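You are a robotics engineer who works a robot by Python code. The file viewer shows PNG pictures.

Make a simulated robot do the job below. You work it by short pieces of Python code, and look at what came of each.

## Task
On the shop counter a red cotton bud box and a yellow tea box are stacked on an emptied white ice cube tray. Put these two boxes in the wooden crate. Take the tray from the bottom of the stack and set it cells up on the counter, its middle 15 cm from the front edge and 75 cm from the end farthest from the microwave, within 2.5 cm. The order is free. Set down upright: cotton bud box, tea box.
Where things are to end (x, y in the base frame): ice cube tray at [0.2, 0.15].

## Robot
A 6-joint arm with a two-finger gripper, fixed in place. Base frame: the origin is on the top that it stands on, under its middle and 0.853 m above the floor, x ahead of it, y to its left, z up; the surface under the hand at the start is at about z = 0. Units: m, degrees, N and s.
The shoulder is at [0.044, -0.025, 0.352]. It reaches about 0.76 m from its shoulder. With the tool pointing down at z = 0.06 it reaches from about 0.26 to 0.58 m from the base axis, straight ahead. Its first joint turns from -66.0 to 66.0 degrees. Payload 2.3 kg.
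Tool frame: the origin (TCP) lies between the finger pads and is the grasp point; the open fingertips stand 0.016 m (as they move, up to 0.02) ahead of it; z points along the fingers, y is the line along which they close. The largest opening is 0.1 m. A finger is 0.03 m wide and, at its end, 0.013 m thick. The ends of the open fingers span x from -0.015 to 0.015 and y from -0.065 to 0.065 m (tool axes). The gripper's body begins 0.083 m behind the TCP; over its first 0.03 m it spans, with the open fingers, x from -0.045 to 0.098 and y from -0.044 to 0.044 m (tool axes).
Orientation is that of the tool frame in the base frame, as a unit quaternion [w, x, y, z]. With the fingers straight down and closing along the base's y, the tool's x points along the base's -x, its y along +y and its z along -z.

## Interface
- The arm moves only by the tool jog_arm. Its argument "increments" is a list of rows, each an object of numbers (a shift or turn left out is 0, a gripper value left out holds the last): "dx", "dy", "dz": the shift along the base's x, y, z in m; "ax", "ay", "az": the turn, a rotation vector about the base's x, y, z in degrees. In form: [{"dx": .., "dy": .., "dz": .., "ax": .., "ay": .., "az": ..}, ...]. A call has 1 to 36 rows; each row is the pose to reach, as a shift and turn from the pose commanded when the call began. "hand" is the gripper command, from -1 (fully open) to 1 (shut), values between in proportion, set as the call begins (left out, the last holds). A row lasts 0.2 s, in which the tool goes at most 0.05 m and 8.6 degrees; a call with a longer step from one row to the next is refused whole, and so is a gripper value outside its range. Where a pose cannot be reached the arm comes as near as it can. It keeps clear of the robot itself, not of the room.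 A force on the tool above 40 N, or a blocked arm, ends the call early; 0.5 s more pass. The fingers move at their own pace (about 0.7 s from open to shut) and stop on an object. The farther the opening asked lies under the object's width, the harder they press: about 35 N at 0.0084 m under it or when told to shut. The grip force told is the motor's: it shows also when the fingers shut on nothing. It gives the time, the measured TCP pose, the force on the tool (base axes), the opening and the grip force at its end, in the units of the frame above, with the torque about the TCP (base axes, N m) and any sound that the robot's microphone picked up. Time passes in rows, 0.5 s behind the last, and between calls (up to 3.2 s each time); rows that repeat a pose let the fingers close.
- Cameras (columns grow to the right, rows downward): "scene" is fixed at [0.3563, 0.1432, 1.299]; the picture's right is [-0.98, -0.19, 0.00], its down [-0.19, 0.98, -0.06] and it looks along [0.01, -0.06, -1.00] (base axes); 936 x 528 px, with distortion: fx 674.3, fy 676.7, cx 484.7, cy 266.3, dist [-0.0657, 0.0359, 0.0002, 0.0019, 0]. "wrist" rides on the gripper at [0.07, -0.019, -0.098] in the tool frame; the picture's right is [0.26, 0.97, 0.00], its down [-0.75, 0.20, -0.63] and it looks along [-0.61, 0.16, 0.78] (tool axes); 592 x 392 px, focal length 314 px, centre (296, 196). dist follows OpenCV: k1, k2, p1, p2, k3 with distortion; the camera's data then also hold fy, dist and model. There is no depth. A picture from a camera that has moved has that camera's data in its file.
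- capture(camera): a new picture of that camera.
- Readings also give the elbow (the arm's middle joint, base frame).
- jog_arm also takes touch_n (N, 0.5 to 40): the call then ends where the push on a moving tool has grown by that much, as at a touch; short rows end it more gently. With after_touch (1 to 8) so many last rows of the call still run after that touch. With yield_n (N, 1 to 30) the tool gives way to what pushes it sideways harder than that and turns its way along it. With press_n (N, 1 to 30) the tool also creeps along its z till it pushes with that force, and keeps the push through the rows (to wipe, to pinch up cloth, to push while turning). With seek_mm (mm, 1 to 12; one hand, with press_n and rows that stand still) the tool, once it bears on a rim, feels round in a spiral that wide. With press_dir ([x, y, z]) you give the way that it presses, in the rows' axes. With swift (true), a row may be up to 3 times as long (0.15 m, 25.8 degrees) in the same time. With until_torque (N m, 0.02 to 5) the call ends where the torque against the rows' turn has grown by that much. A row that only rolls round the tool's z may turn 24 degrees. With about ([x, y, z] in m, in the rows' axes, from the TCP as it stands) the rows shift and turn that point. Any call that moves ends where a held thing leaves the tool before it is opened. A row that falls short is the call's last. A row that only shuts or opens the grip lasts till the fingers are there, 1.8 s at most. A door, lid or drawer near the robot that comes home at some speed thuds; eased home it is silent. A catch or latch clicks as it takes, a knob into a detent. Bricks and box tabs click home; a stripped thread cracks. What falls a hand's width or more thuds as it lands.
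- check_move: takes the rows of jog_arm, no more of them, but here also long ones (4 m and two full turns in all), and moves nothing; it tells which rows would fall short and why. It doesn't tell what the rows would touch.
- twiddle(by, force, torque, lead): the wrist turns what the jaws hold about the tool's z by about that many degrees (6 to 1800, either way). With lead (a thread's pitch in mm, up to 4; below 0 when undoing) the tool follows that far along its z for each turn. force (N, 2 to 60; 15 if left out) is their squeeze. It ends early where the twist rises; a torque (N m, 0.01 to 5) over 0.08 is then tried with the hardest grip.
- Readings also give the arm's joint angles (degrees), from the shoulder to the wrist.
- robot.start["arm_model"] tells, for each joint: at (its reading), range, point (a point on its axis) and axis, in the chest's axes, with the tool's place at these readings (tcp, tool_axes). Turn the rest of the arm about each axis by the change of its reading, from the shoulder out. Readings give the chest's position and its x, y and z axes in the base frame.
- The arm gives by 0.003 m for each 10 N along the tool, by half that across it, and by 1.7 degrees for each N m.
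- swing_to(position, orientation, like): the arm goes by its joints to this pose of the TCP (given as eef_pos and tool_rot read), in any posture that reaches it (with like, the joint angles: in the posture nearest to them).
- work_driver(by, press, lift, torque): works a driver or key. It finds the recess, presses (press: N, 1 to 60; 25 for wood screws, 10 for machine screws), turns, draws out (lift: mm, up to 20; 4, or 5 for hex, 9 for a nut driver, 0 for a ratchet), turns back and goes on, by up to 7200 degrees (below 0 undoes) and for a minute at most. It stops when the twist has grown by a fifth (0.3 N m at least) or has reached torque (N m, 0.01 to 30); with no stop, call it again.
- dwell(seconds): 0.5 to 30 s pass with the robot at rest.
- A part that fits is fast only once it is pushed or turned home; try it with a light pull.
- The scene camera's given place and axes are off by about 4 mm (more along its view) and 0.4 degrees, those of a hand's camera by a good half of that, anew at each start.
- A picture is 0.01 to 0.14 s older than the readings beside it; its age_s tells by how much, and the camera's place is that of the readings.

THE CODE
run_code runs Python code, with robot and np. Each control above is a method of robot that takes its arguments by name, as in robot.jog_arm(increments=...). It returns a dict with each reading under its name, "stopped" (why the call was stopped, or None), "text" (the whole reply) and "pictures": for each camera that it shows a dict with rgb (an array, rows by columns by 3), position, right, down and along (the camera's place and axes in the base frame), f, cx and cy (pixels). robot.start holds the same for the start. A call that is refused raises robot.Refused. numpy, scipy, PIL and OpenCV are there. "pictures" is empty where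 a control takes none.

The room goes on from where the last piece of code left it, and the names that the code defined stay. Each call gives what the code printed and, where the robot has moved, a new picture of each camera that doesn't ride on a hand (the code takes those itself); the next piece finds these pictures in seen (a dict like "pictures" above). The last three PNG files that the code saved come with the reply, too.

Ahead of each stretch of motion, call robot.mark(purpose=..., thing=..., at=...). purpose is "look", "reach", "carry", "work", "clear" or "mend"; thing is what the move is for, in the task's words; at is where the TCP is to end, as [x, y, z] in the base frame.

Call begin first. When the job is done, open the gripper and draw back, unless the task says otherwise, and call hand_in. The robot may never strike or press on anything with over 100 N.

Request:
begin()

```text
The code runs in /workdir/runs/start0.
clock: 0.0
eef_pos: [0.2885, -0.163, 0.4998]
tool_rot: [0.0, -0.001, 1.0, 0.0]
contact_force: [0.7, -0.3, 0.3]
ft_torque: [0.0, 0.03, 0.0]
opening: 0.1001
finger_force: 0.1
joint angles: [29.5, 4.0, 0.0, 76.4, 0.0, 99.7, -29.5]
elbow: [0.0835, -0.0465, 0.6445]
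chest position: [0.0004, 0.0007, 0.3516]
chest axes: [[1.0, -0.0002, 0.0], [0.0002, 1.0, 0.0], [0.0, 0.0, 1.0]]
at 0 s; pictures: scene
```

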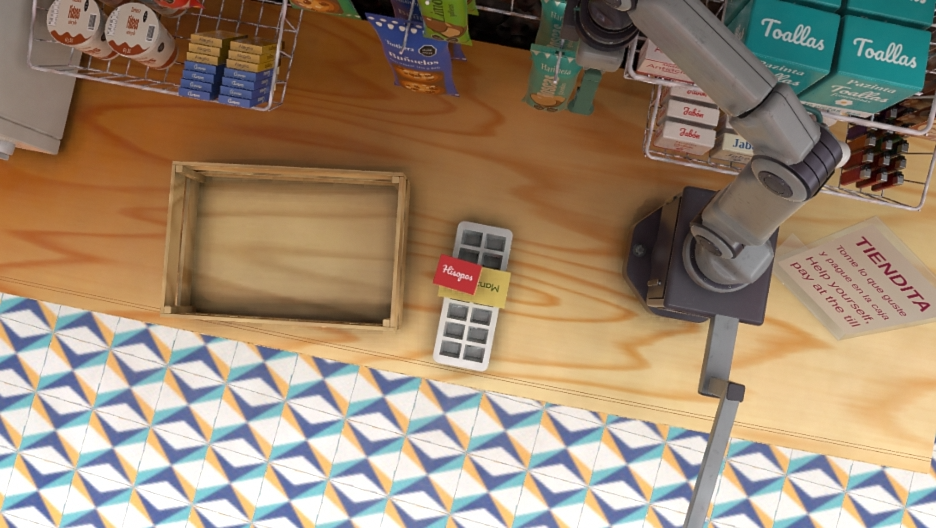

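```python
import numpy as np, cv2
from PIL import Image
for k,v in robot.start.items():
    if k!='pictures': print(k, v)
s=robot.capture(camera='scene'); w=robot.capture(camera='wrist')
print(s.keys())
ps=s['pictures']['scene']; pw=w['pictures']['wrist']
for p in (ps,pw):
    print({k:v for k,v in p.items() if k!='rgb'})
Image.fromarray(ps['rgb']).resize((1872,1056),Image.LANCZOS).save('s.png')
Image.fromarray(ps['rgb'][200:390,390:560]).resize((1020,1140),Image.BICUBIC).save('sz.png')
Image.fromarray(pw['rgb']).resize((1184,784),Image.LANCZOS).save('w.png')
```

```text
stopped None
text clock: 0.0
eef_pos: [0.2885, -0.163, 0.4998]
tool_rot: [0.0, -0.001, 1.0, 0.0]
contact_force: [0.7, -0.3, 0.3]
ft_torque: [0.0, 0.03, 0.0]
opening: 0.1001
finger_force: 0.1
joint angles: [29.5, 4.0, 0.0, 76.4, 0.0, 99.7, -29.5]
elbow: [0.0835, -0.0465, 0.6445]
chest position: [0.0004, 0.0007, 0.3516]
chest axes: [[1.0, -0.0002, 0.0], [0.0002, 1.0, 0.0], [0.0, 0.0, 1.0]]
clock 0.0
eef_pos [0.2885, -0.163, 0.4998]
tool_rot [0.0, -0.001, 1.0, 0.0]
contact_force [0.7, -0.3, 0.3]
ft_torque [0.0, 0.03, 0.0]
opening 0.1001
finger_force 0.1
joint angles [29.5, 4.0, 0.0, 76.4, 0.0, 99.7, -29.5]
elbow [0.0835, -0.0465, 0.6445]
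chest position [0.0004, 0.0007, 0.3516]
chest axes [[1.0, -0.0002, 0.0], [0.0002, 1.0, 0.0], [0.0, 0.0, 1.0]]
arm_model {'at': [29.53, 3.95, 0.0, 76.39, -0.01, 99.65, -29.54], 'range': [[-64.0, 64.0], [-84.0, 118.0], [0.0, 0.0], [2.0, 147.0], [-164.0, 164.0], [-115.0, 115.0], [-172.0, 172.0]], 'point': [[0.0, 0.0, -0.112], [0.0435, -0.0246, 0.0], [0.0488, -0.0277, 0.0889], [0.0839, -0.0475, 0.2945], [0.1468, -0.0832, 0.3333], [0.2886, -0.1635, 0.361], [0.2886, -0.1635, 0.298]], 'axis': [[0.0, 0.0, -1.0], [0.4929, 0.8701, 0.0], [0.0, 0.0, 0.0], [0.4929, 0.8701, 0.0], [0.8578, -0.4859, 0.1678], [0.4929, 0.8701, -0.0002], [0.0001, -0.0003, -1.0]], 'slides': [False, False, False, False, False, False, False], 'tcp': [0.2886, -0.1635, 0.148], 'tool_axes': [[-1.0, -0.0001, -0.0001], [-0.0001, 1.0, -0.0003], [0.0001, -0.0003, -1.0]]}
dict_keys(['stopped', 'text', 'taken', 'pictures'])
{'position': array([0.3563, 0.1432, 1.299 ]), 'right': array([-0.9825, -0.186 ,  0.    ]), 'down': array([-0.1857,  0.981 , -0.0565]), 'along': array([ 0.0105, -0.0555, -0.9984]), 'f': 674.3, 'cx': 484.7, 'cy': 266.3, 'fy': 676.7, 'dist': array([-0.0657,  0.0359,  0.0002,  0.0019,  0.    ]), 'model': 'radial', 'age_s': 0.08}
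{'position': array([ 0.2181, -0.1826,  0.5979]), 'right': array([-0.2568,  0.9665, -0.    ]), 'down': array([0.7508, 0.1995, 0.6297]), 'along': array([ 0.6085,  0.1617, -0.7769]), 'f': 313.7, 'cx': 296.0, 'cy': 196.0, 'age_s': 0.034}
at 0 s; pictures: s.png, sz.png, w.png
```

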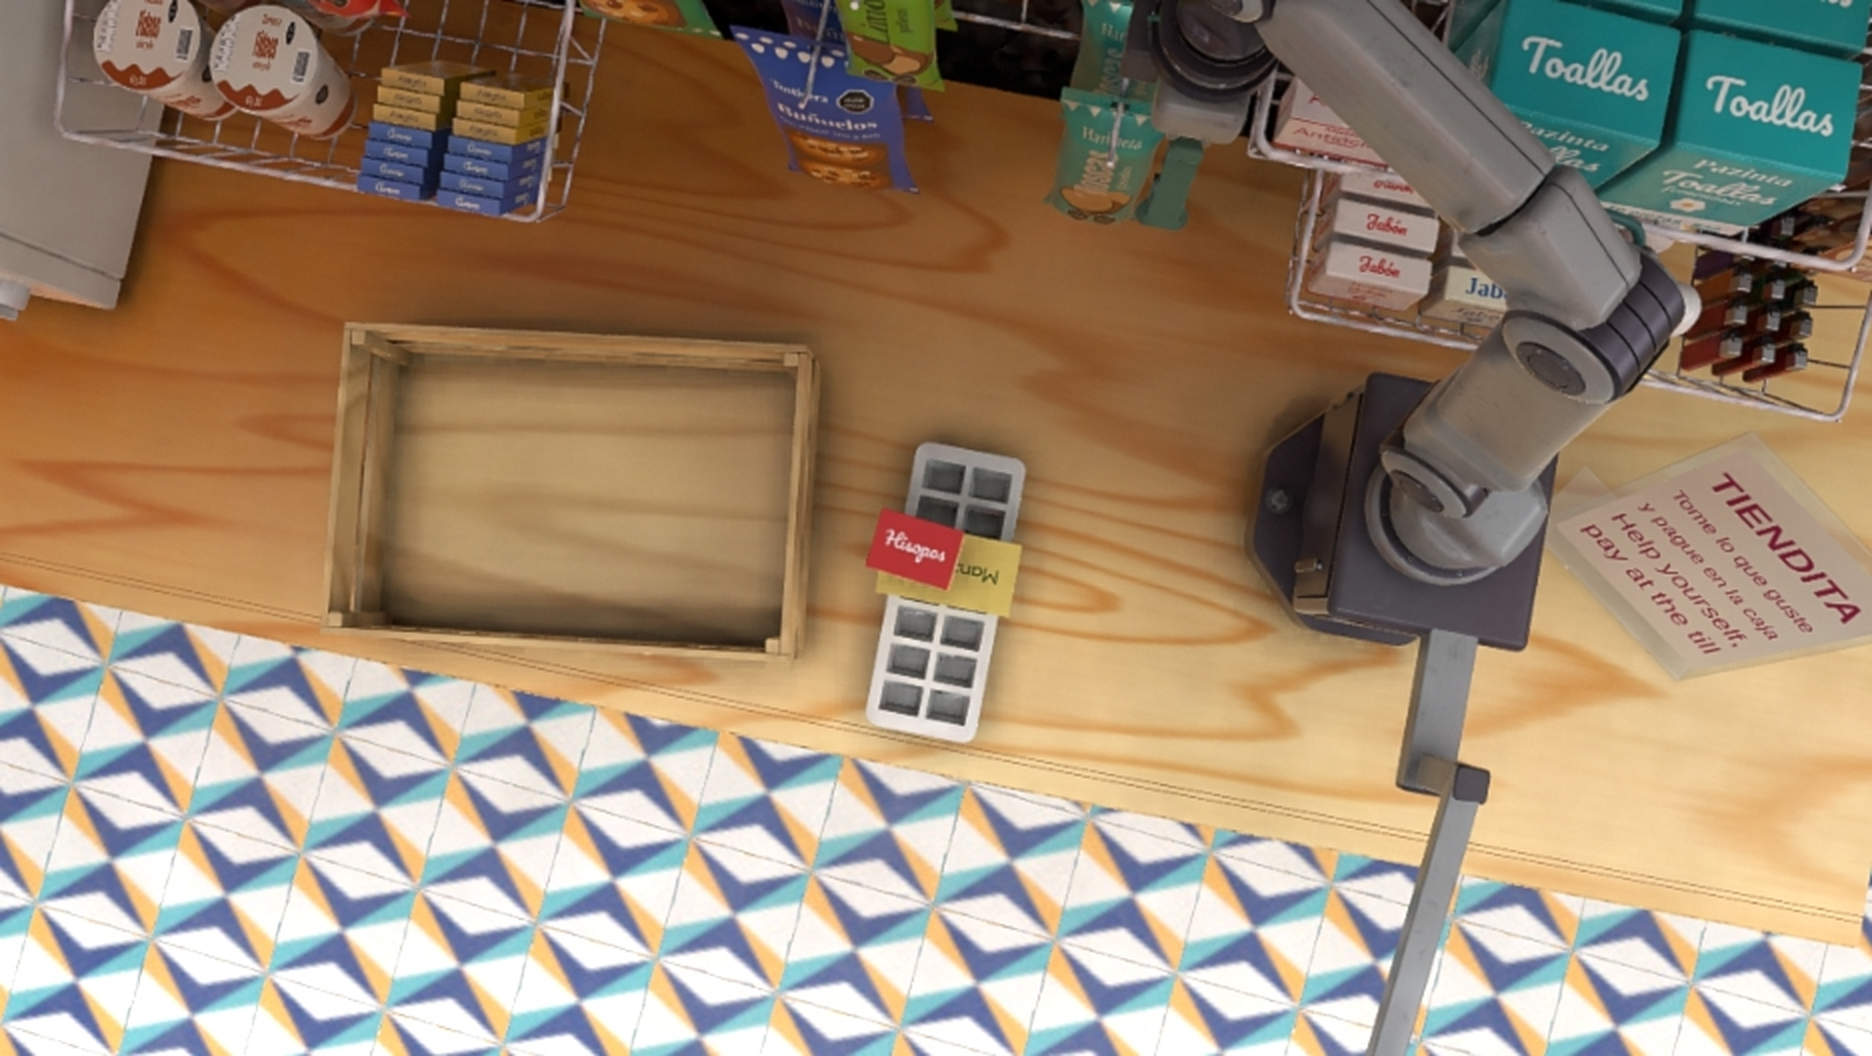

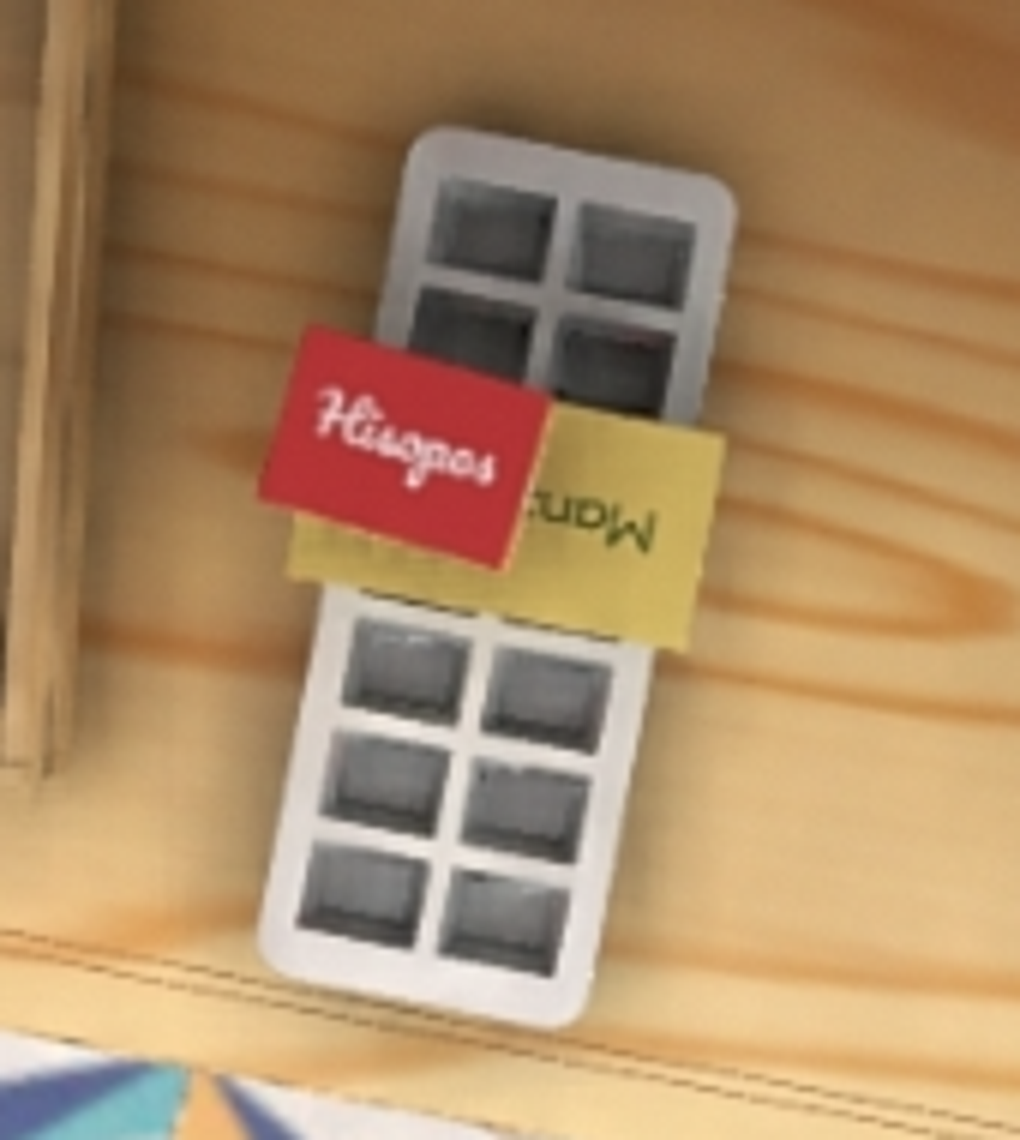

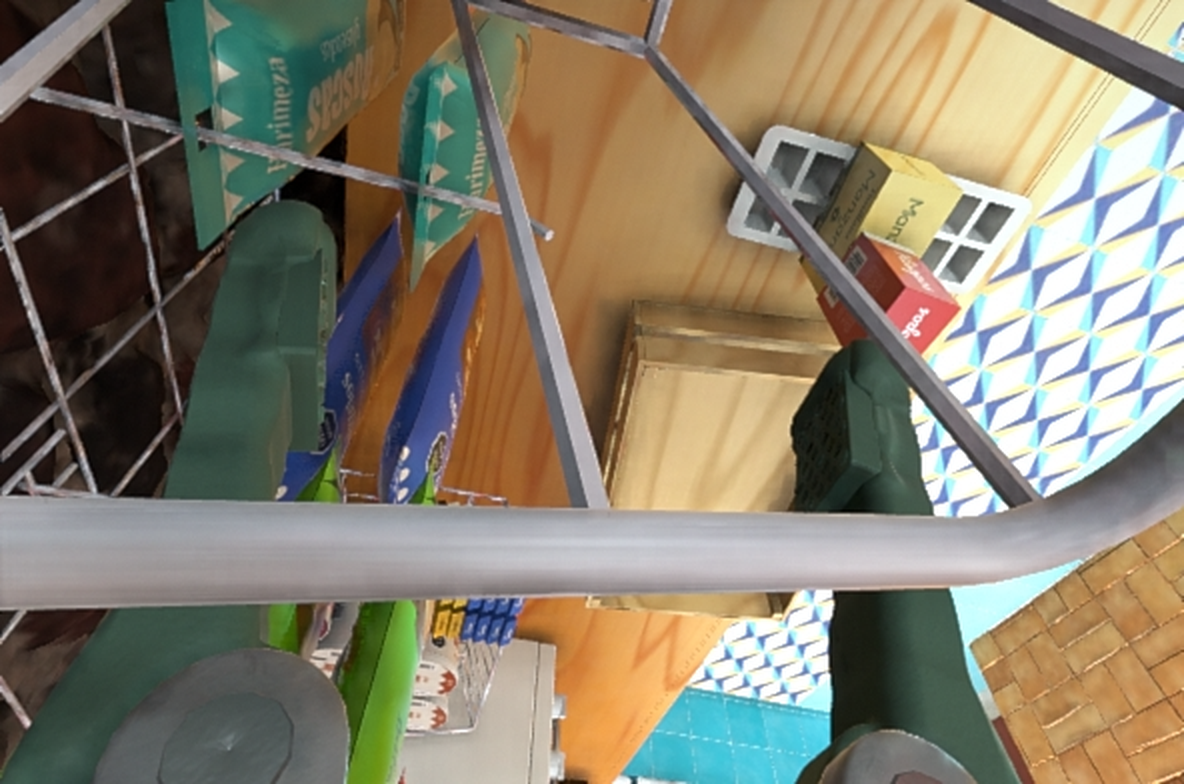

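```python
def ray(p,u,v):
    if 'dist' in p:
        K=np.array([[p['f'],0,p['cx']],[0,p['fy'],p['cy']],[0,0,1]])
        x,y=cv2.undistortPoints(np.array([[[u,v]]],float),K,np.array(p['dist']))[0,0]
    else:
        x,y=(u-p['cx'])/p['f'],(v-p['cy'])/p['f']
    d=np.array(p['along'])+x*np.array(p['right'])+y*np.array(p['down'])
    return np.array(p['position']),d/np.linalg.norm(d)
def onz(p,u,v,z):
    o,d=ray(p,u,v); return o+d*(z-o[2])/d[2]
def proj(p,P):
    q=np.array(P,float)-p['position']
    c=np.array([q@p['right'],q@p['down'],q@p['along']])
    if 'dist' in p:
        K=np.array([[p['f'],0,p['cx']],[0,p['fy'],p['cy']],[0,0,1]])
        return cv2.projectPoints(c[None],np.zeros(3),np.zeros(3),K,np.array(p['dist']))[0][0,0]
    return np.array([p['cx']+p['f']*c[0]/c[2],p['cy']+p['f']*c[1]/c[2]])
def tri(*obs):
    A=np.zeros((3,3));b=np.zeros(3);R=[]
    for p,u,v in obs:
        o,d=ray(p,u,v);M=np.eye(3)-np.outer(d,d);A+=M;b+=M@o;R.append((o,M))
    X=np.linalg.solve(A,b)
    return X,[round(float(np.linalg.norm(M@(X-o))),4) for o,M in R]
def crop(p,x0,y0,x1,y1,k,name):
    Image.fromarray(p['rgb'][y0:y1,x0:x1]).resize(((x1-x0)*k,(y1-y0)*k),Image.BICUBIC).save(name)
np.set_printoptions(precision=4,suppress=True)
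ps0,pw0=ps,pw
crop(ps,500,0,780,190,5,'a.png')
crop(pw,350,50,530,200,7,'b.png')
crop(ps,150,145,430,345,5,'c.png')
```

```text
at 0 s; pictures: a.png, b.png, c.png
```

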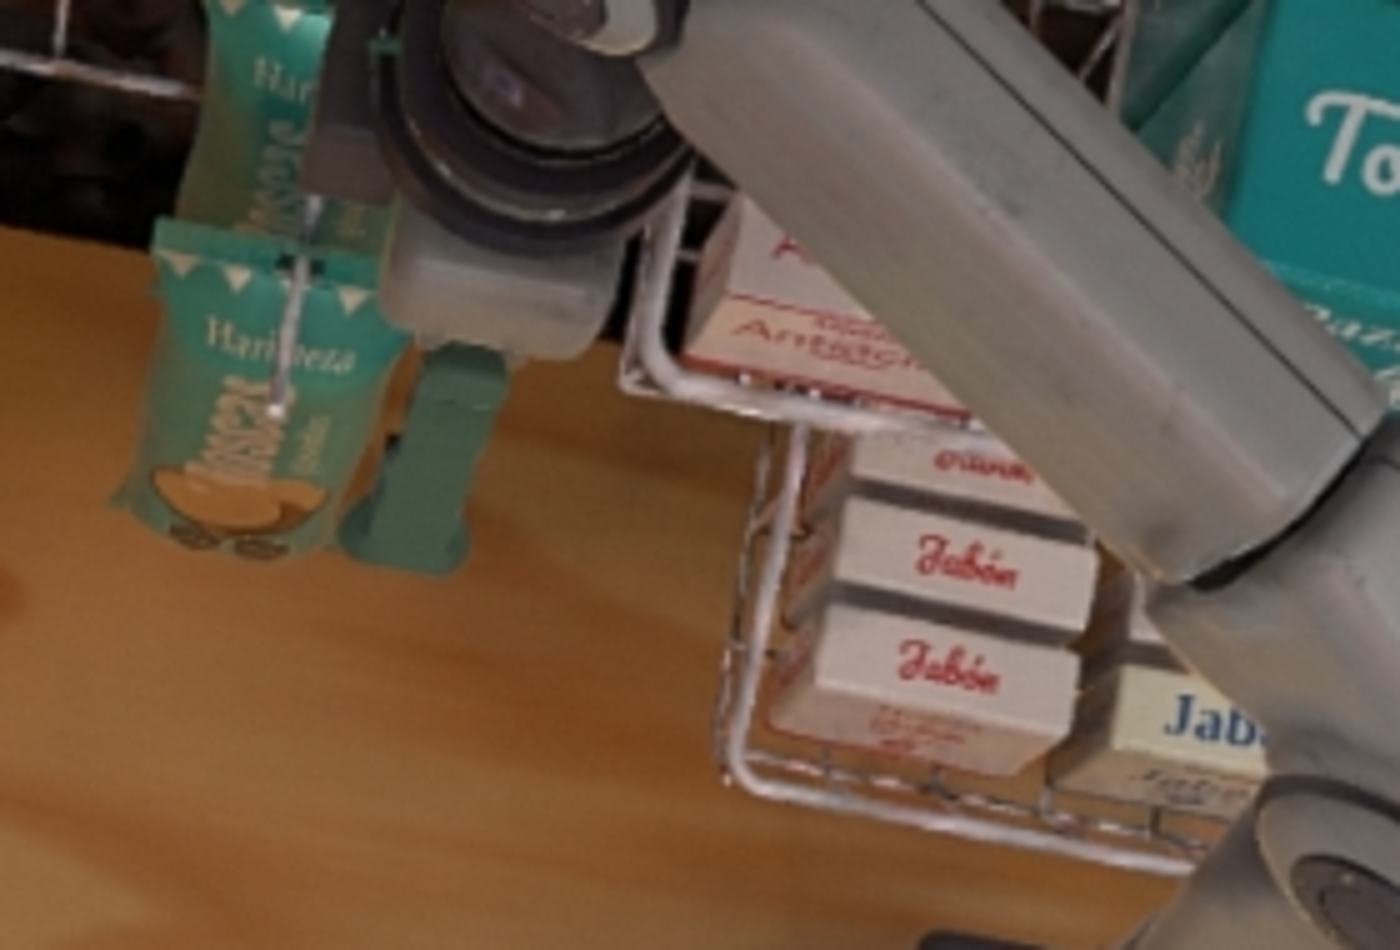

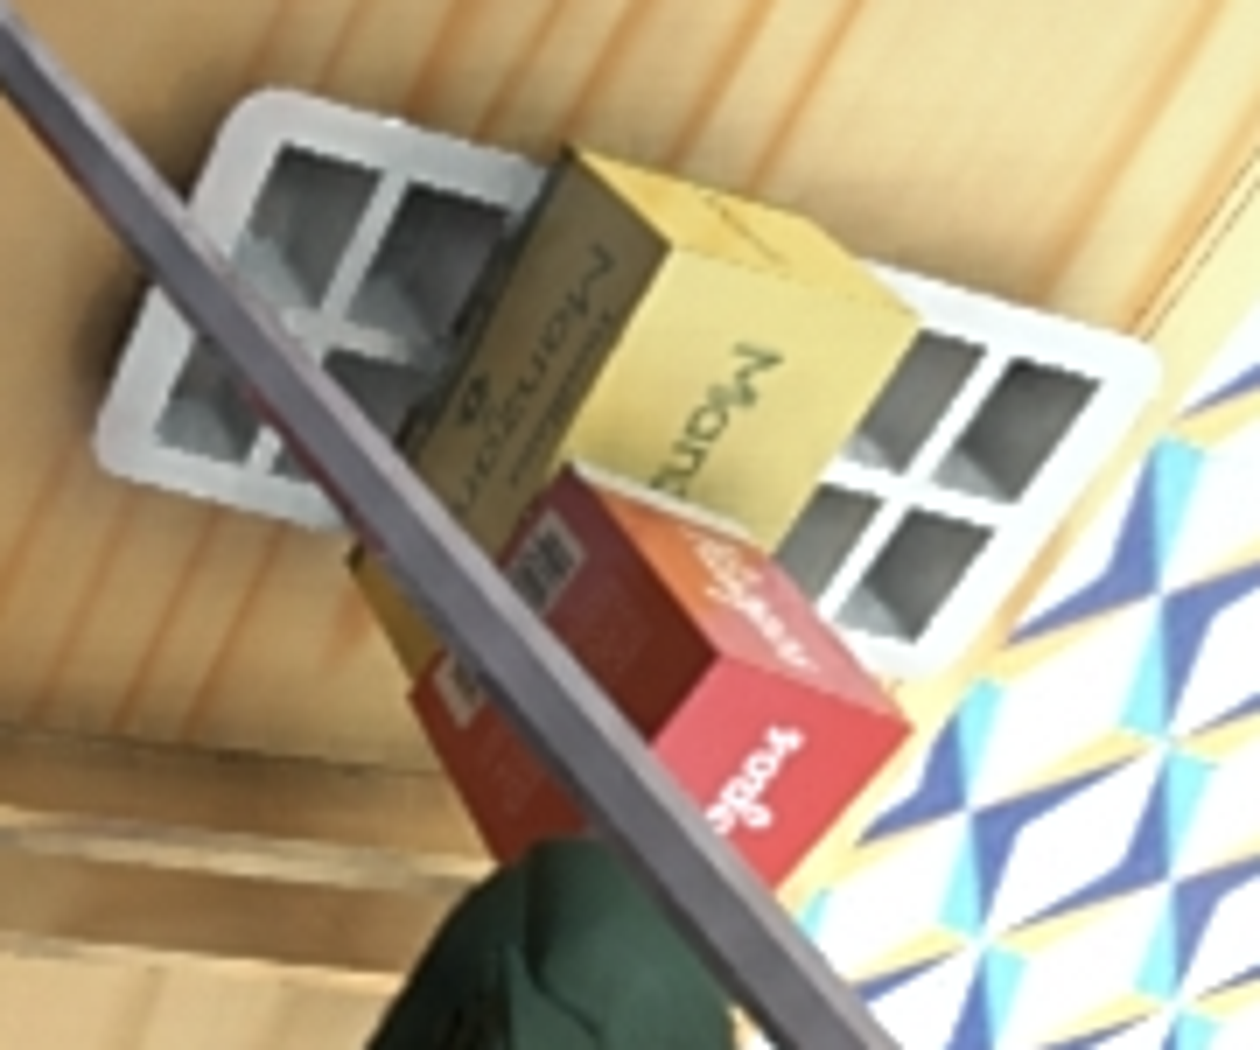

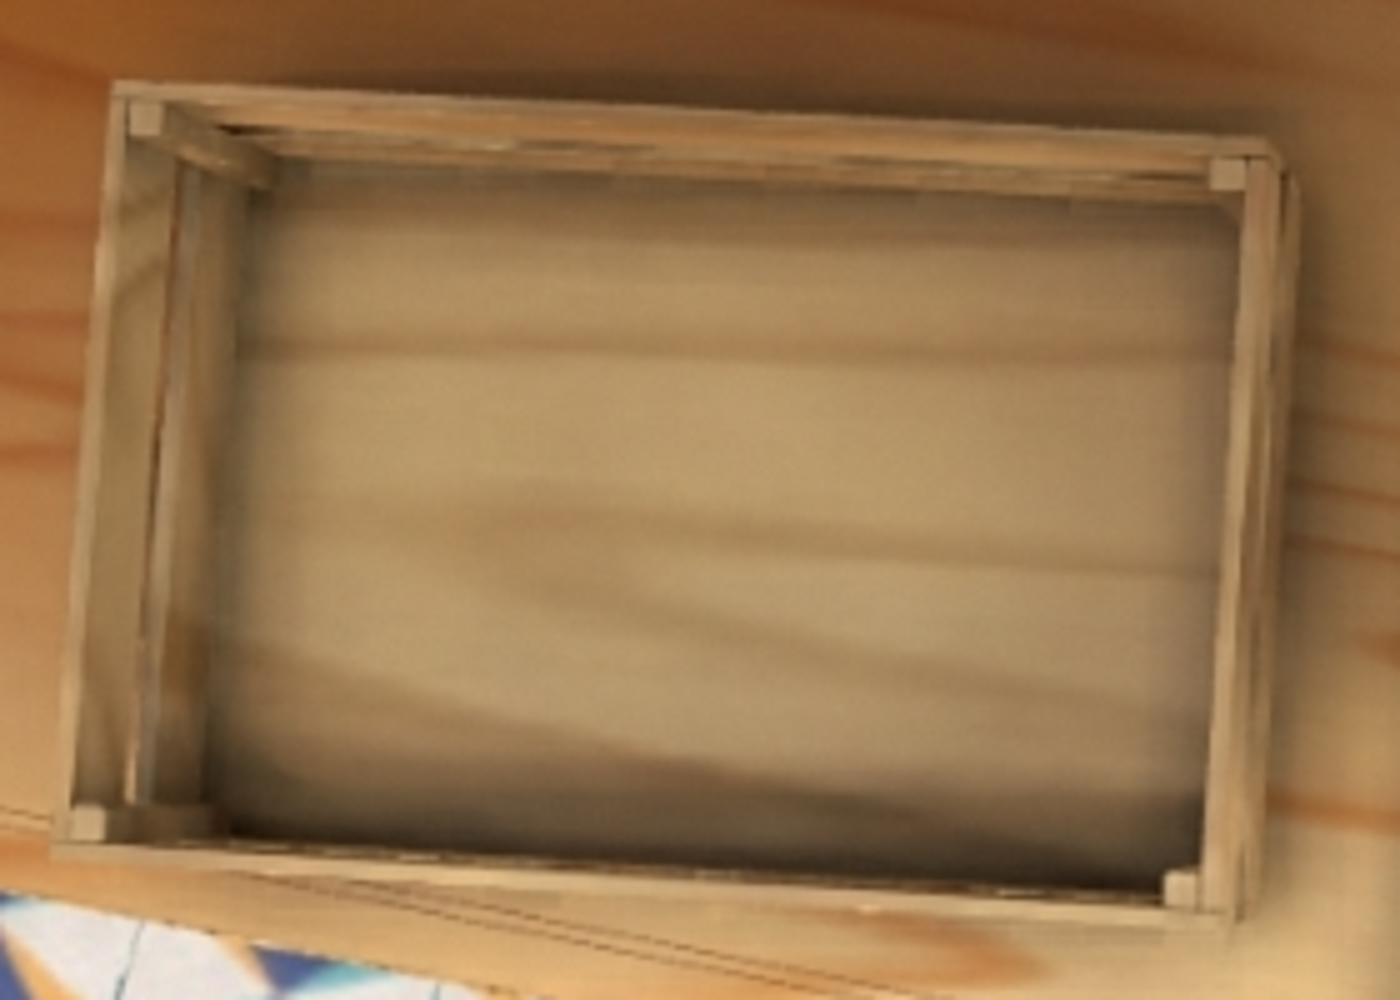

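```python
S=lambda u,v:(ps0,390+u/6,200+v/6)
W=lambda u,v:(pw0,350+u/7,50+v/7)
for n,a,b in [('red top --',(553,397),(718,652)),('red top -+',(503,571),(912,727)),
 ('yel top --',(726,435),(668,243)),('yel top -+',(686,651),(920,318)),
 ('cell --',(697,222),(283,143)),('cell +-',(443,176),(153,443)),('cell -+',(555,977),(1103,380)),('cell ++',(296,927),(915,645))]:
    print(n,*tri(S(*a),W(*b)))
C=lambda u,v:(ps0,150+u/5,145+v/5)
print('crate --',*tri(C(1268,138),(pw0,636/2,336/2)))
print('crate +-',*tri(C(113,82),(pw0,587/2,606/2)))
print('hook tip',*tri((ps0,500+275/5,410/5),(pw0,549/2,234/2)))
print('basket bottom corner',*tri((ps0,500+625/5,383/5),(pw0,650/2,48/2)))
print('basket rim corner',*tri((ps0,500+665/5,375/5),(pw0,1080/2,530/2)))
print('tcp',proj(ps0,[.2885,-.163,.4998]),'finger',proj(ps0,[.2885,-.163+.06,.484]),'cam',proj(ps0,pw0['position']))
for uv in [(0,292),(450,385),(928,471),(935,430),(500,45)]: print('edge',onz(ps0,*uv,0))
for uv in [(623,268),(635,222),(648,308),(660,205)]: print('base',onz(ps0,*uv,0.01))
```

```text
red top -- [0.372  0.0833 0.2134] [0.0002, 0.0002]
red top -+ [0.3768 0.1314 0.2133] [0.0006, 0.0006]
yel top -- [0.3221 0.0797 0.1225] [0.0006, 0.0006]
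yel top -+ [0.3223 0.1432 0.1218] [0.0009, 0.0009]
cell -- [0.34   0.0137 0.0556] [0.0004, 0.0004]
cell +- [0.4195 0.0145 0.0547] [0.0008, 0.0008]
cell -+ [0.3409 0.2489 0.049 ] [0.0005, 0.0005]
cell ++ [0.4215 0.2489 0.0496] [0.0, 0.0]
crate -- [ 0.5407 -0.0583  0.0924] [0.0062, 0.0062]
crate +- [0.9498 0.0013 0.1256] [0.0038, 0.0038]
hook tip [ 0.317  -0.1737  0.3886] [0.0016, 0.0016]
basket bottom corner [ 0.2368 -0.1674  0.4771] [0.0001, 0.0001]
basket rim corner [ 0.2432 -0.1374  0.5682] [0.0017, 0.0017]
tcp [586.5185  65.9539] finger [576.125  117.1736] cam [667.7369  28.7656]
edge [1.3053 0.2996 0.    ]
edge [0.3931 0.3063 0.    ]
edge [-0.5473  0.3006  0.    ]
edge [-0.5486  0.2205  0.    ]
edge [ 0.4218 -0.3642  0.    ]
base [0.1087 0.0254 0.01  ]
base [ 0.1013 -0.066   0.01  ]
base [0.0481 0.0917 0.01  ]
base [ 0.0593 -0.1076  0.01  ]
at 0 s; pictures: none, as the robot has not moved
```

```python
crop(pw0,280,135,430,325,6,'a.png')
for z in (0.10,0.12,0.14):
    print(z,[onz(*C(*uv),z)[:2] for uv in [(113,82),(1268,138),(1222,927),(52,855)]])
print('bottom',onz(*C(1298,180),0),onz(*C(1262,915),0))
print('floor far',onz(*C(245,200),0.008),onz(*C(203,800),0.008))
print('wrist bottom',onz(pw0,633/2,301/2,0))
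for z in (0.10,0.12,0.14): print(z,onz(pw0,636/2,336/2,z),onz(pw0,636/2,360/2,z),onz(pw0,587/2,606/2,z))
print('red',[onz(*S(*uv),0.213)[:2] for uv in [(308,323),(553,397),(503,571),(257,495)]])
print('yel',[onz(*S(*uv),0.122)[:2] for uv in [(726,435),(686,651),(287,577)]])
print('tray',[onz(*S(*uv),0.05)[:2] for uv in [(393,240),(727,290),(280,830),(612,885),(590,150),(420,1003)]])
```

```text
0.1 [array([ 0.965 , -0.0052]), array([ 0.5437, -0.0617]), array([0.5054, 0.218 ]), array([0.927 , 0.2731])]
0.12 [array([ 0.9548, -0.0028]), array([ 0.5406, -0.0583]), array([0.5029, 0.2167]), array([0.9175, 0.2709])]
0.14 [array([ 0.9447, -0.0003]), array([ 0.5375, -0.0548]), array([0.5004, 0.2155]), array([0.9079, 0.2688])]
bottom [ 0.5446 -0.0647  0.    ] [0.5035 0.2168 0.    ]
floor far [0.9493 0.0194 0.008 ] [0.9162 0.251  0.008 ]
wrist bottom [ 0.5506 -0.0477  0.    ]
0.1 [ 0.531  -0.0561  0.1   ] [ 0.5579 -0.0476  0.1   ] [0.9857 0.0141 0.1   ]
0.12 [ 0.5184 -0.0612  0.12  ] [ 0.5443 -0.0531  0.12  ] [0.9549 0.0062 0.12  ]
0.14 [ 0.5058 -0.0663  0.14  ] [ 0.5306 -0.0585  0.14  ] [ 0.9241 -0.0017  0.14  ]
red [array([0.4403, 0.0761]), array([0.3718, 0.0834]), array([0.3763, 0.1316]), array([0.445, 0.124])]
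yel [array([0.3215, 0.0798]), array([0.3214, 0.1435]), array([0.4394, 0.1441])]
tray [array([0.4319, 0.0359]), array([0.3273, 0.0319]), array([0.4319, 0.2207]), array([0.3284, 0.2181]), array([ 0.3771, -0.0029]), array([0.3797, 0.2645])]
at 0 s; pictures: a.png
```

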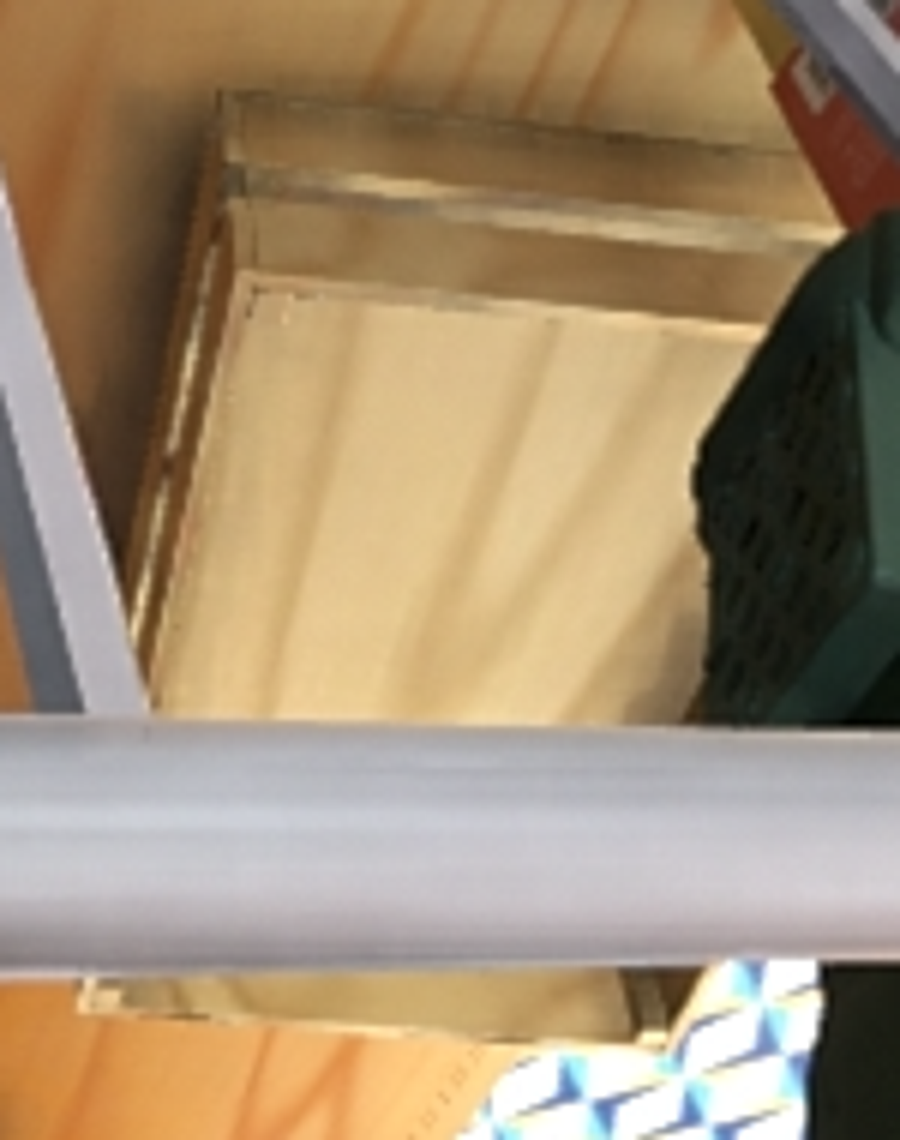

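```python
from scipy.spatial.transform import Rotation as Rot
from scipy.interpolate import PchipInterpolator, CubicSpline
last=robot.start
def Rq(q): return Rot.from_quat([q[1],q[2],q[3],q[0]])
def RT(psi,th):
    p,t=np.radians([psi,th])
    z=np.array([np.sin(t)*np.cos(p),np.sin(t)*np.sin(p),-np.cos(t)])
    x=np.array([np.cos(t)*np.cos(p),np.cos(t)*np.sin(p),np.sin(t)])
    return Rot.from_matrix(np.c_[x,np.cross(z,x),z])
def rows_of(Q):
    p0=np.array(last['eef_pos']);R0=Rq(last['tool_rot']);out=[]
    for q in Q:
        d=np.array(q[:3])-p0;a=np.degrees((RT(q[3],q[4])*R0.inv()).as_rotvec())
        out.append(dict(zip(('dx','dy','dz','ax','ay','az'),map(float,(*d,*a)))))
    return out
def path(keys):
    t=[k[0] for k in keys];Q=np.array([k[1:] for k in keys],float)
    f=PchipInterpolator(t,Q);P=f(np.arange(0,t[-1]+1))
    ds=np.linalg.norm(np.diff(P[:,:3],axis=0),axis=1)
    da=[np.degrees((RT(*b[3:])*RT(*a[3:]).inv()).magnitude()) for a,b in zip(P,P[1:])]
    print('rows',len(ds),'max step',ds.max().round(4),np.max(da).round(2))
    return P[1:]
def hand(op): return float(np.clip(1-2*op/0.1,-1,1))
def go(Q,**kw):
    global last
    last=robot.jog_arm(increments=rows_of(Q),**kw)
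    print('stopped:',last['stopped']);print('\n'.join(l for l in last['text'].split('\n') if not l.startswith(('chest','elbow'))))
    return last
def wpic(name='w.png',k=2):
    p=robot.capture(camera='wrist')['pictures']['wrist']
    Image.fromarray(p['rgb']).resize((592*k,392*k),Image.BICUBIC).save(name);return p
ca,sa=np.cos(np.radians(7.7)),np.sin(np.radians(7.7))
def crate(r,t): return np.array([r*ca-t*sa,r*sa+t*ca])
Q1=path([(0,.2885,-.163,.4998,180,0),(2,.298,-.148,.520,180,0),(5,.322,-.06,.520,197,2),(14,.355,.07,.43,270,11),(25,.374,.107,.275,354,22)])
print(robot.check_move(increments=rows_of(Q1))['text'])
print(crate(.64,-.05),crate(.64,.06))
T=[Q1[5],Q1[12],Q1[18],Q1[-1],(.408,.104,.185,354,22),(.42,.104,.25,354,22),(*crate(.64,-.05),.24,352,22),(*crate(.64,-.05),.07,352,22),(*crate(.62,-.05),.2,352,22),
   (.38,.112,.2,360,22),(.38,.112,.09,360,22),(.38,.112,.22,360,22),(*crate(.64,.06),.22,362,22),(*crate(.64,.06),.055,362,22),(*crate(.62,.06),.2,362,22),(.40,.13,.2,360,0),(.40,.13,.03,360,0),(.222,.15,.06,360,0),(.222,.15,.03,360,0)]
print(robot.check_move(increments=rows_of(T))['text'])
```

```text
rows 25 max step 0.0364 8.72
every row is in reach
[0.6409 0.0362] [0.6262 0.1452]
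would fall short: row 13, 14, 15, 16 (row 13: joint 6 at its end (1 is at the shoulder); short by 0.012 m and 19.0 degrees; another posture of the arm reaches the last pose)
at 0 s; pictures: scene
```

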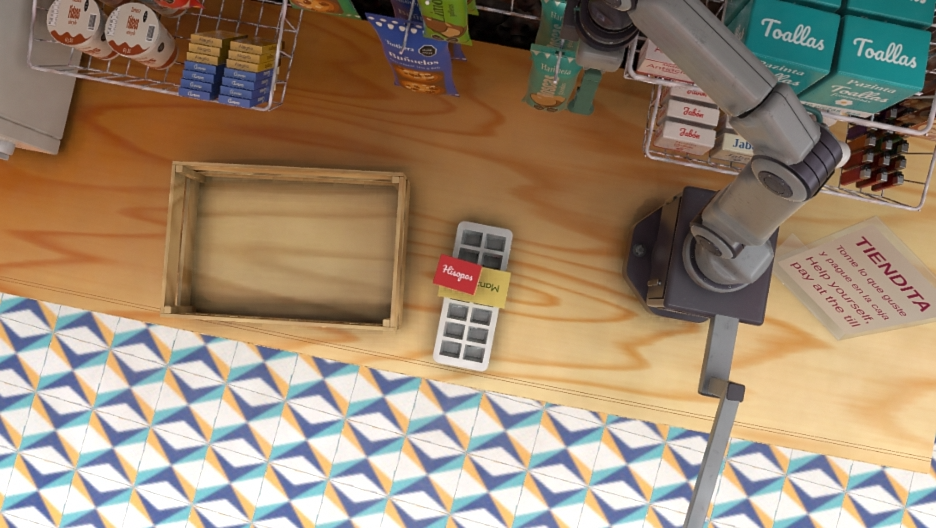

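```python
from scipy.optimize import least_squares
AM=robot.start['arm_model'];CH=np.array([0,0,0.3518])
def fk(q):
    R=np.eye(3);t=np.zeros(3);pts=[]
    for i in range(7):
        p=np.array(AM['point'][i]);pts.append(R@p+t+CH)
        if i==2: continue
        Ri=Rot.from_rotvec(np.array(AM['axis'][i])*np.radians(q[i]-AM['at'][i])).as_matrix()
        t=t+R@(p-Ri@p);R=R@Ri
    return R@np.array(AM['tcp'])+t+CH,R@np.array(AM['tool_axes']).T,pts
def ik(P,q0):
    Rm=RT(P[3],P[4]).as_matrix()
    def f(q):
        p,R,_=fk(q);return np.r_[(p-np.array(P[:3]))*5,Rot.from_matrix(R@Rm.T).as_rotvec(),q[2]*1e-3]
    r=least_squares(f,q0);return r.x,np.linalg.norm(r.fun)
q=np.array(AM['at'])
for P in T:
    q,e=ik(P,q);print(np.round(P,3),q.round(1),round(e,4))
```

```text
[  0.327  -0.04    0.518 203.846   2.822] [  6.    6.6   0.   68.6  -1.5 107.2 -30.3] 0.0
[  0.353   0.063   0.442 261.915   9.978] [-15.6  10.    0.   83.2  -9.1  90.8 -66.1] 0.0
[  0.366   0.094   0.366 308.86   16.   ] [-23.1   9.3  -0.  103.5 -17.2  63.8 -98.6] 0.0
[  0.374   0.107   0.275 354.     22.   ] [ -21.4   11.7   -0.   126.8  -25.3   23.8 -131. ] 0.0
[  0.408   0.104   0.185 354.     22.   ] [-18.9  30.8   0.  125.1 -66.5   9.9 -90.6] 0.0
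[  0.42    0.104   0.25  354.     22.   ] [ -18.3   21.6   -0.   118.8  -25.2   21.2 -133.7] 0.0
[  0.641   0.036   0.24  352.     22.   ] [  -4.8   60.9    0.    43.7   -5.9   54.  -164.6] 0.0
[  0.641   0.036   0.07  352.     22.   ] [  -4.8   79.6    0.    43.9   -8.3   35.3 -161.3] 0.0
[  0.621   0.034   0.2   352.     22.   ] [  -4.7   58.2   -0.    59.2   -7.2   41.3 -162.8] 0.0
[  0.38    0.112   0.2   360.     22.   ] [-20.5  25.   -0.  131.4 -69.4   8.1 -91.7] 0.0
[  0.38    0.112   0.09  360.     22.   ] [ -20.5   48.3   -0.   130.5 -158.4   20.8   -1.2] 0.0
[  0.38    0.112   0.22  360.     22.   ] [ -20.5   21.3   -0.   130.4  -44.9   10.7 -116.5] 0.0
[  0.626   0.145   0.22  362.     22.   ] [ -14.6   62.4    0.    45.3   -6.    51.  -164.5] 0.0
[  0.626   0.145   0.055 362.     22.   ] [ -14.6   82.4   -0.    41.2   -8.2   35.2 -161.6] 0.0
[  0.606   0.143   0.2   362.     22.   ] [ -14.9   58.4   -0.    58.7   -7.2   41.6 -162.6] 0.0
[  0.4    0.13   0.2  360.     0.  ] [ -18.    35.1   -0.   104.1    0.    40.8 -162. ] 0.0
[  0.4    0.13   0.03 360.     0.  ] [ -18.    62.1   -0.   100.9   -0.    17.  -162. ] 0.0
[  0.222   0.15    0.06  360.      0.   ] [ -34.1   51.7    0.   141.8    0.   -13.4 -146. ] 0.0
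[  0.222   0.15    0.03  360.      0.   ] [ -34.1   59.    -0.   138.9    0.   -17.9 -146. ] 0.0
at 0 s; pictures: none, as the robot has not moved
```

```python
Q1=path([(0,.2885,-.163,.4998,180,0),(2,.297,-.150,.520,180,0),(5,.325,-.05,.515,179,-2),(10,.368,.075,.41,176,-8),(15,.391,.106,.275,174.2,-12)])
T=[Q1[1],Q1[4],Q1[9],Q1[-1],(.408,.104,.19,174.2,-12),(.42,.104,.24,174.2,-12),(*crate(.61,-.05),.24,187.7,-12),(*crate(.61,-.05),.075,187.7,-12),(*crate(.59,-.05),.18,187.7,-12),
   (.36,.112,.18,180,-6),(.368,.112,.10,180,-6),(.38,.112,.21,180,-6),(*crate(.602,.06),.21,187.7,-6),(*crate(.602,.06),.058,187.7,-6),(*crate(.59,.06),.18,187.7,-6),(.40,.13,.15,180,0),(.40,.13,.03,180,0),(.31,.14,.06,180,0),(.222,.15,.06,180,0),(.222,.15,.03,180,0)]
print(robot.check_move(increments=rows_of(T))['text'])
q=np.array(AM['at'])
for P in T:
    q,e=ik(P,q);print(np.round(P,3),q.round(1),round(e,4))
```

```text
rows 15 max step 0.0408 1.51
every row is in reach
[  0.297  -0.15    0.52  180.      0.   ] [ 26.8   5.6  -0.   69.4   0.  105.  -26.8] 0.0
[  0.325  -0.05    0.515 179.     -2.   ] [  8.9   2.8  -0.   74.    0.3 101.2  -7.9] 0.0
[  0.368   0.075   0.41  176.     -8.   ] [-12.8   5.4   0.   96.4  -2.4  70.6  17.5] 0.0
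[  0.391   0.106   0.275 174.2   -12.   ] [-17.7  17.9  -0.  114.1  -7.9  37.3  29.3] 0.0
[  0.408   0.104   0.19  174.2   -12.   ] [-16.6  31.8  -0.  116.1 -12.5  21.4  33.6] 0.0
[  0.42    0.104   0.24  174.2   -12.   ] [-16.1  26.3  -0.  110.1  -8.3  32.7  28.4] 0.0
[  0.611   0.032   0.24  187.7   -12.   ] [-2.6 61.9 -0.  38.9  1.1 67.2 -5.4] 0.0
[  0.611   0.032   0.075 187.7   -12.   ] [-2.6 78.4 -0.  42.6  1.4 47.1 -5.9] 0.0
[  0.591   0.03    0.18  187.7   -12.   ] [-2.5 60.1  0.  57.4  1.4 50.6 -6. ] 0.0
[  0.36    0.112   0.18  180.     -6.   ] [-18.3  30.   -0.  122.7  -5.1  21.7  23. ] 0.0
[  0.368   0.112   0.1   180.     -6.   ] [-17.9  45.4  -0.  120.7 -12.8   8.4  30.5] 0.0
[  0.38    0.112   0.21  180.     -6.   ] [-17.4  27.6   0.  116.3  -3.5  30.4  20.3] 0.0
[  0.589   0.14    0.21  187.7    -6.   ] [-13.6  70.3  -0.   27.   -0.6  76.7   6. ] 0.0
[  0.589   0.14    0.058 187.7    -6.   ] [-13.6  87.8   0.   24.2  -0.7  62.    6.2] 0.0
[  0.577   0.139   0.18  187.7    -6.   ] [-13.7  66.4   0.   42.6  -0.7  65.    6.3] 0.0
[  0.4    0.13   0.15 180.     0.  ] [-18.   42.2  -0.  105.5  -0.   32.3  18. ] 0.0
[  0.4    0.13   0.03 180.     0.  ] [-18.   62.1  -0.  100.9  -0.   17.   18. ] 0.0
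[  0.31   0.14   0.06 180.     0.  ] [-24.3  52.   -0.  124.7  -0.    3.3  24.3] 0.0
[  0.222   0.15    0.06  180.      0.   ] [-34.   51.7   0.  141.8   0.  -13.5  34. ] 0.0
[  0.222   0.15    0.03  180.      0.   ] [-34.   59.   -0.  138.9   0.  -17.9  34. ] 0.0
at 0 s; pictures: scene
```

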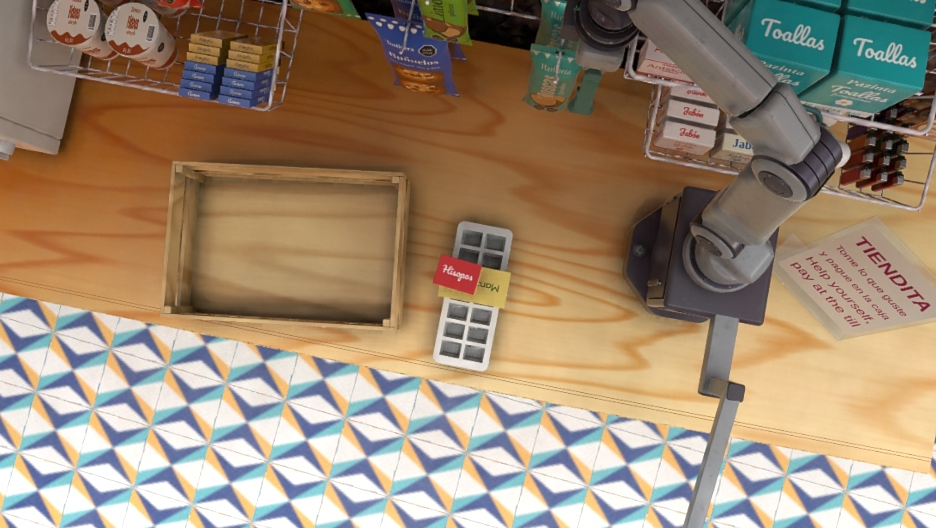

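```python
robot.mark(purpose='reach',thing='red cotton bud box',at=[.408,.104,.19])
go(Q1)
pw1=wpic()
```

```text
stopped: None
clock: 3.5
eef_pos: [0.3915, 0.1051, 0.2744]
tool_rot: [0.103, 0.053, 0.993, -0.005]
contact_force: [-0.4, -0.5, 0.5]
ft_torque: [0.01, -0.05, 0.01]
opening: 0.1001
finger_force: 0.2
joint angles: [-17.5, 18.1, 0.0, 113.8, -7.6, 37.4, 29.2]
joints allow a turn about the tool's z of: [140.0, -200.0]
at 4 s; pictures: scene, w.png
```

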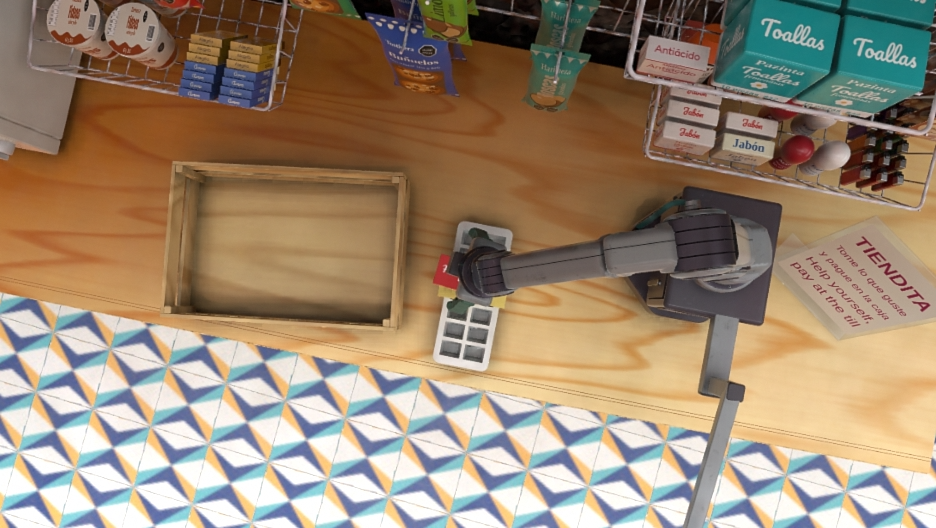

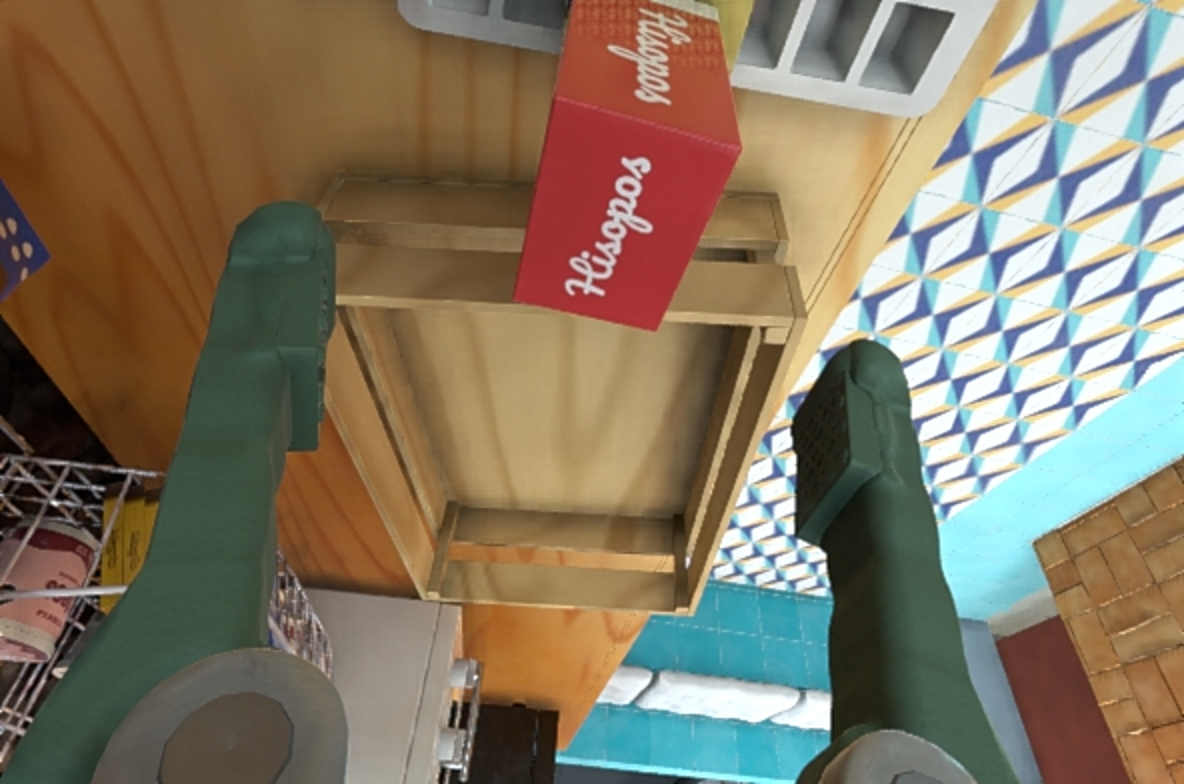

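```python
W1=lambda u,v:(pw1,u/2,v/2)
for n,a,b in [('red +-',(308,323),(513,301)),('red --',(553,397),(555,96)),('red -+',(503,571),(742,149)),('red ++',(257,495),(657,331)),('cell ++',(296,927),(912,96))]:
    print(n,*tri(S(*a),W1(*b)))
print('ww red --',*tri(W(718,652),W1(555,96)));print('ww red -+',*tri(W(912,727),W1(742,149)));print('ww cell',*tri(W(915,645),W1(912,96)))
for n,a,b in [('crate -+',(1222,927),(806,317)),('crate ++',(52,855),(693,614)),('crate +-',(113,82),(420,600))]:
    print(n,*tri(C(*a),W1(*b)))
print('bottom corners',onz(*W1(778,193),0),onz(*W1(335,176),0))
for z in (.11,.12,.13): print(z,onz(*W1(806,317),z),onz(*W1(340,294),z),onz(*W1(340,305),z))
for z in (.2,.205,.21): print(z,[onz(*W1(*b),z)[:2] for b in [(513,301),(555,96),(742,149),(657,331)]])
print('red bottom',[onz(*W1(718,8),z) for z in (.11,.12)])
```

```text
red +- [0.4408 0.0799 0.2081] [0.0041, 0.0041]
red -- [0.3717 0.0868 0.2114] [0.0035, 0.0035]
red -+ [0.3751 0.1337 0.2161] [0.0023, 0.0023]
red ++ [0.4442 0.1277 0.2097] [0.0039, 0.0039]
cell ++ [0.4199 0.2497 0.0533] [0.0018, 0.0018]
ww red -- [0.3758 0.0901 0.2032] [0.0004, 0.0004]
ww red -+ [0.3814 0.1396 0.2026] [0.0004, 0.0004]
ww cell [0.4265 0.2606 0.0344] [0.0007, 0.0007]
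crate -+ [0.5006 0.2185 0.1267] [0.0027, 0.0027]
crate ++ [0.9153 0.2758 0.121 ] [0.0053, 0.0053]
crate +- [0.9545 0.0011 0.1213] [0.0037, 0.0037]
bottom corners [0.5104 0.2289 0.    ] [ 0.5504 -0.0528  0.    ]
0.11 [0.5135 0.2298 0.11  ] [ 0.5463 -0.0159  0.11  ] [ 0.5546 -0.0172  0.11  ]
0.12 [0.5048 0.2244 0.12  ] [ 0.5363 -0.0114  0.12  ] [ 0.5443 -0.0126  0.12  ]
0.13 [0.4962 0.219  0.13  ] [ 0.5264 -0.0069  0.13  ] [ 0.534 -0.008  0.13 ]
0.2 [array([0.4483, 0.0833]), array([0.377 , 0.0899]), array([0.3822, 0.1402]), array([0.4523, 0.1338])]
0.205 [array([0.4436, 0.0837]), array([0.3745, 0.0901]), array([0.3796, 0.1388]), array([0.4475, 0.1326])]
0.21 [array([0.4389, 0.0841]), array([0.3721, 0.0903]), array([0.377 , 0.1374]), array([0.4427, 0.1314])]
red bottom [array([0.3797, 0.1399, 0.11  ]), array([0.3765, 0.1381, 0.12  ])]
at 4 s; pictures: none, as the robot has not moved
```

```python
def cur():
    M=Rq(last['tool_rot']).as_matrix();x=M[:,0]
    return (*last['eef_pos'],np.degrees(np.arctan2(x[1],x[0]))%360,np.degrees(np.arcsin(x[2])))
G=(.4125,.1112,.184,174.5,-12)
robot.mark(purpose='reach',thing='red cotton bud box',at=list(G[:3]))
go(path([(0,*cur()),(2,.403,.1105,.228,174.5,-12),(4,.4115,.1112,.189,174.5,-12),(5,*G)]),hand=hand(.078))
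go([G,G],hand=hand(.0445))
pw2=wpic()
```

```text
rows 5 max step 0.0252 0.44
stopped: None
clock: 4.9
eef_pos: [0.4124, 0.111, 0.1857]
tool_rot: [0.104, 0.047, 0.993, -0.004]
contact_force: [-0.7, 0.9, 0.7]
ft_torque: [0.0, 0.03, 0.0]
opening: 0.078
finger_force: 0.0
joint angles: [-17.3, 33.4, 0.0, 114.6, -12.4, 21.5, 33.9]
joints allow a turn about the tool's z of: [140.0, -200.0]
stopped: None
clock: 5.5
eef_pos: [0.4134, 0.1116, 0.1834]
tool_rot: [0.11, 0.048, 0.993, -0.008]
contact_force: [-0.4, 0.3, 1.3]
ft_torque: [0.01, 0.02, -0.03]
opening: 0.0488
finger_force: 12.0
joint angles: [-17.6, 33.5, 0.0, 115.0, -14.7, 20.7, 36.4]
joints allow a turn about the tool's z of: [130.0, -210.0]
at 6 s; pictures: scene, w.png
```

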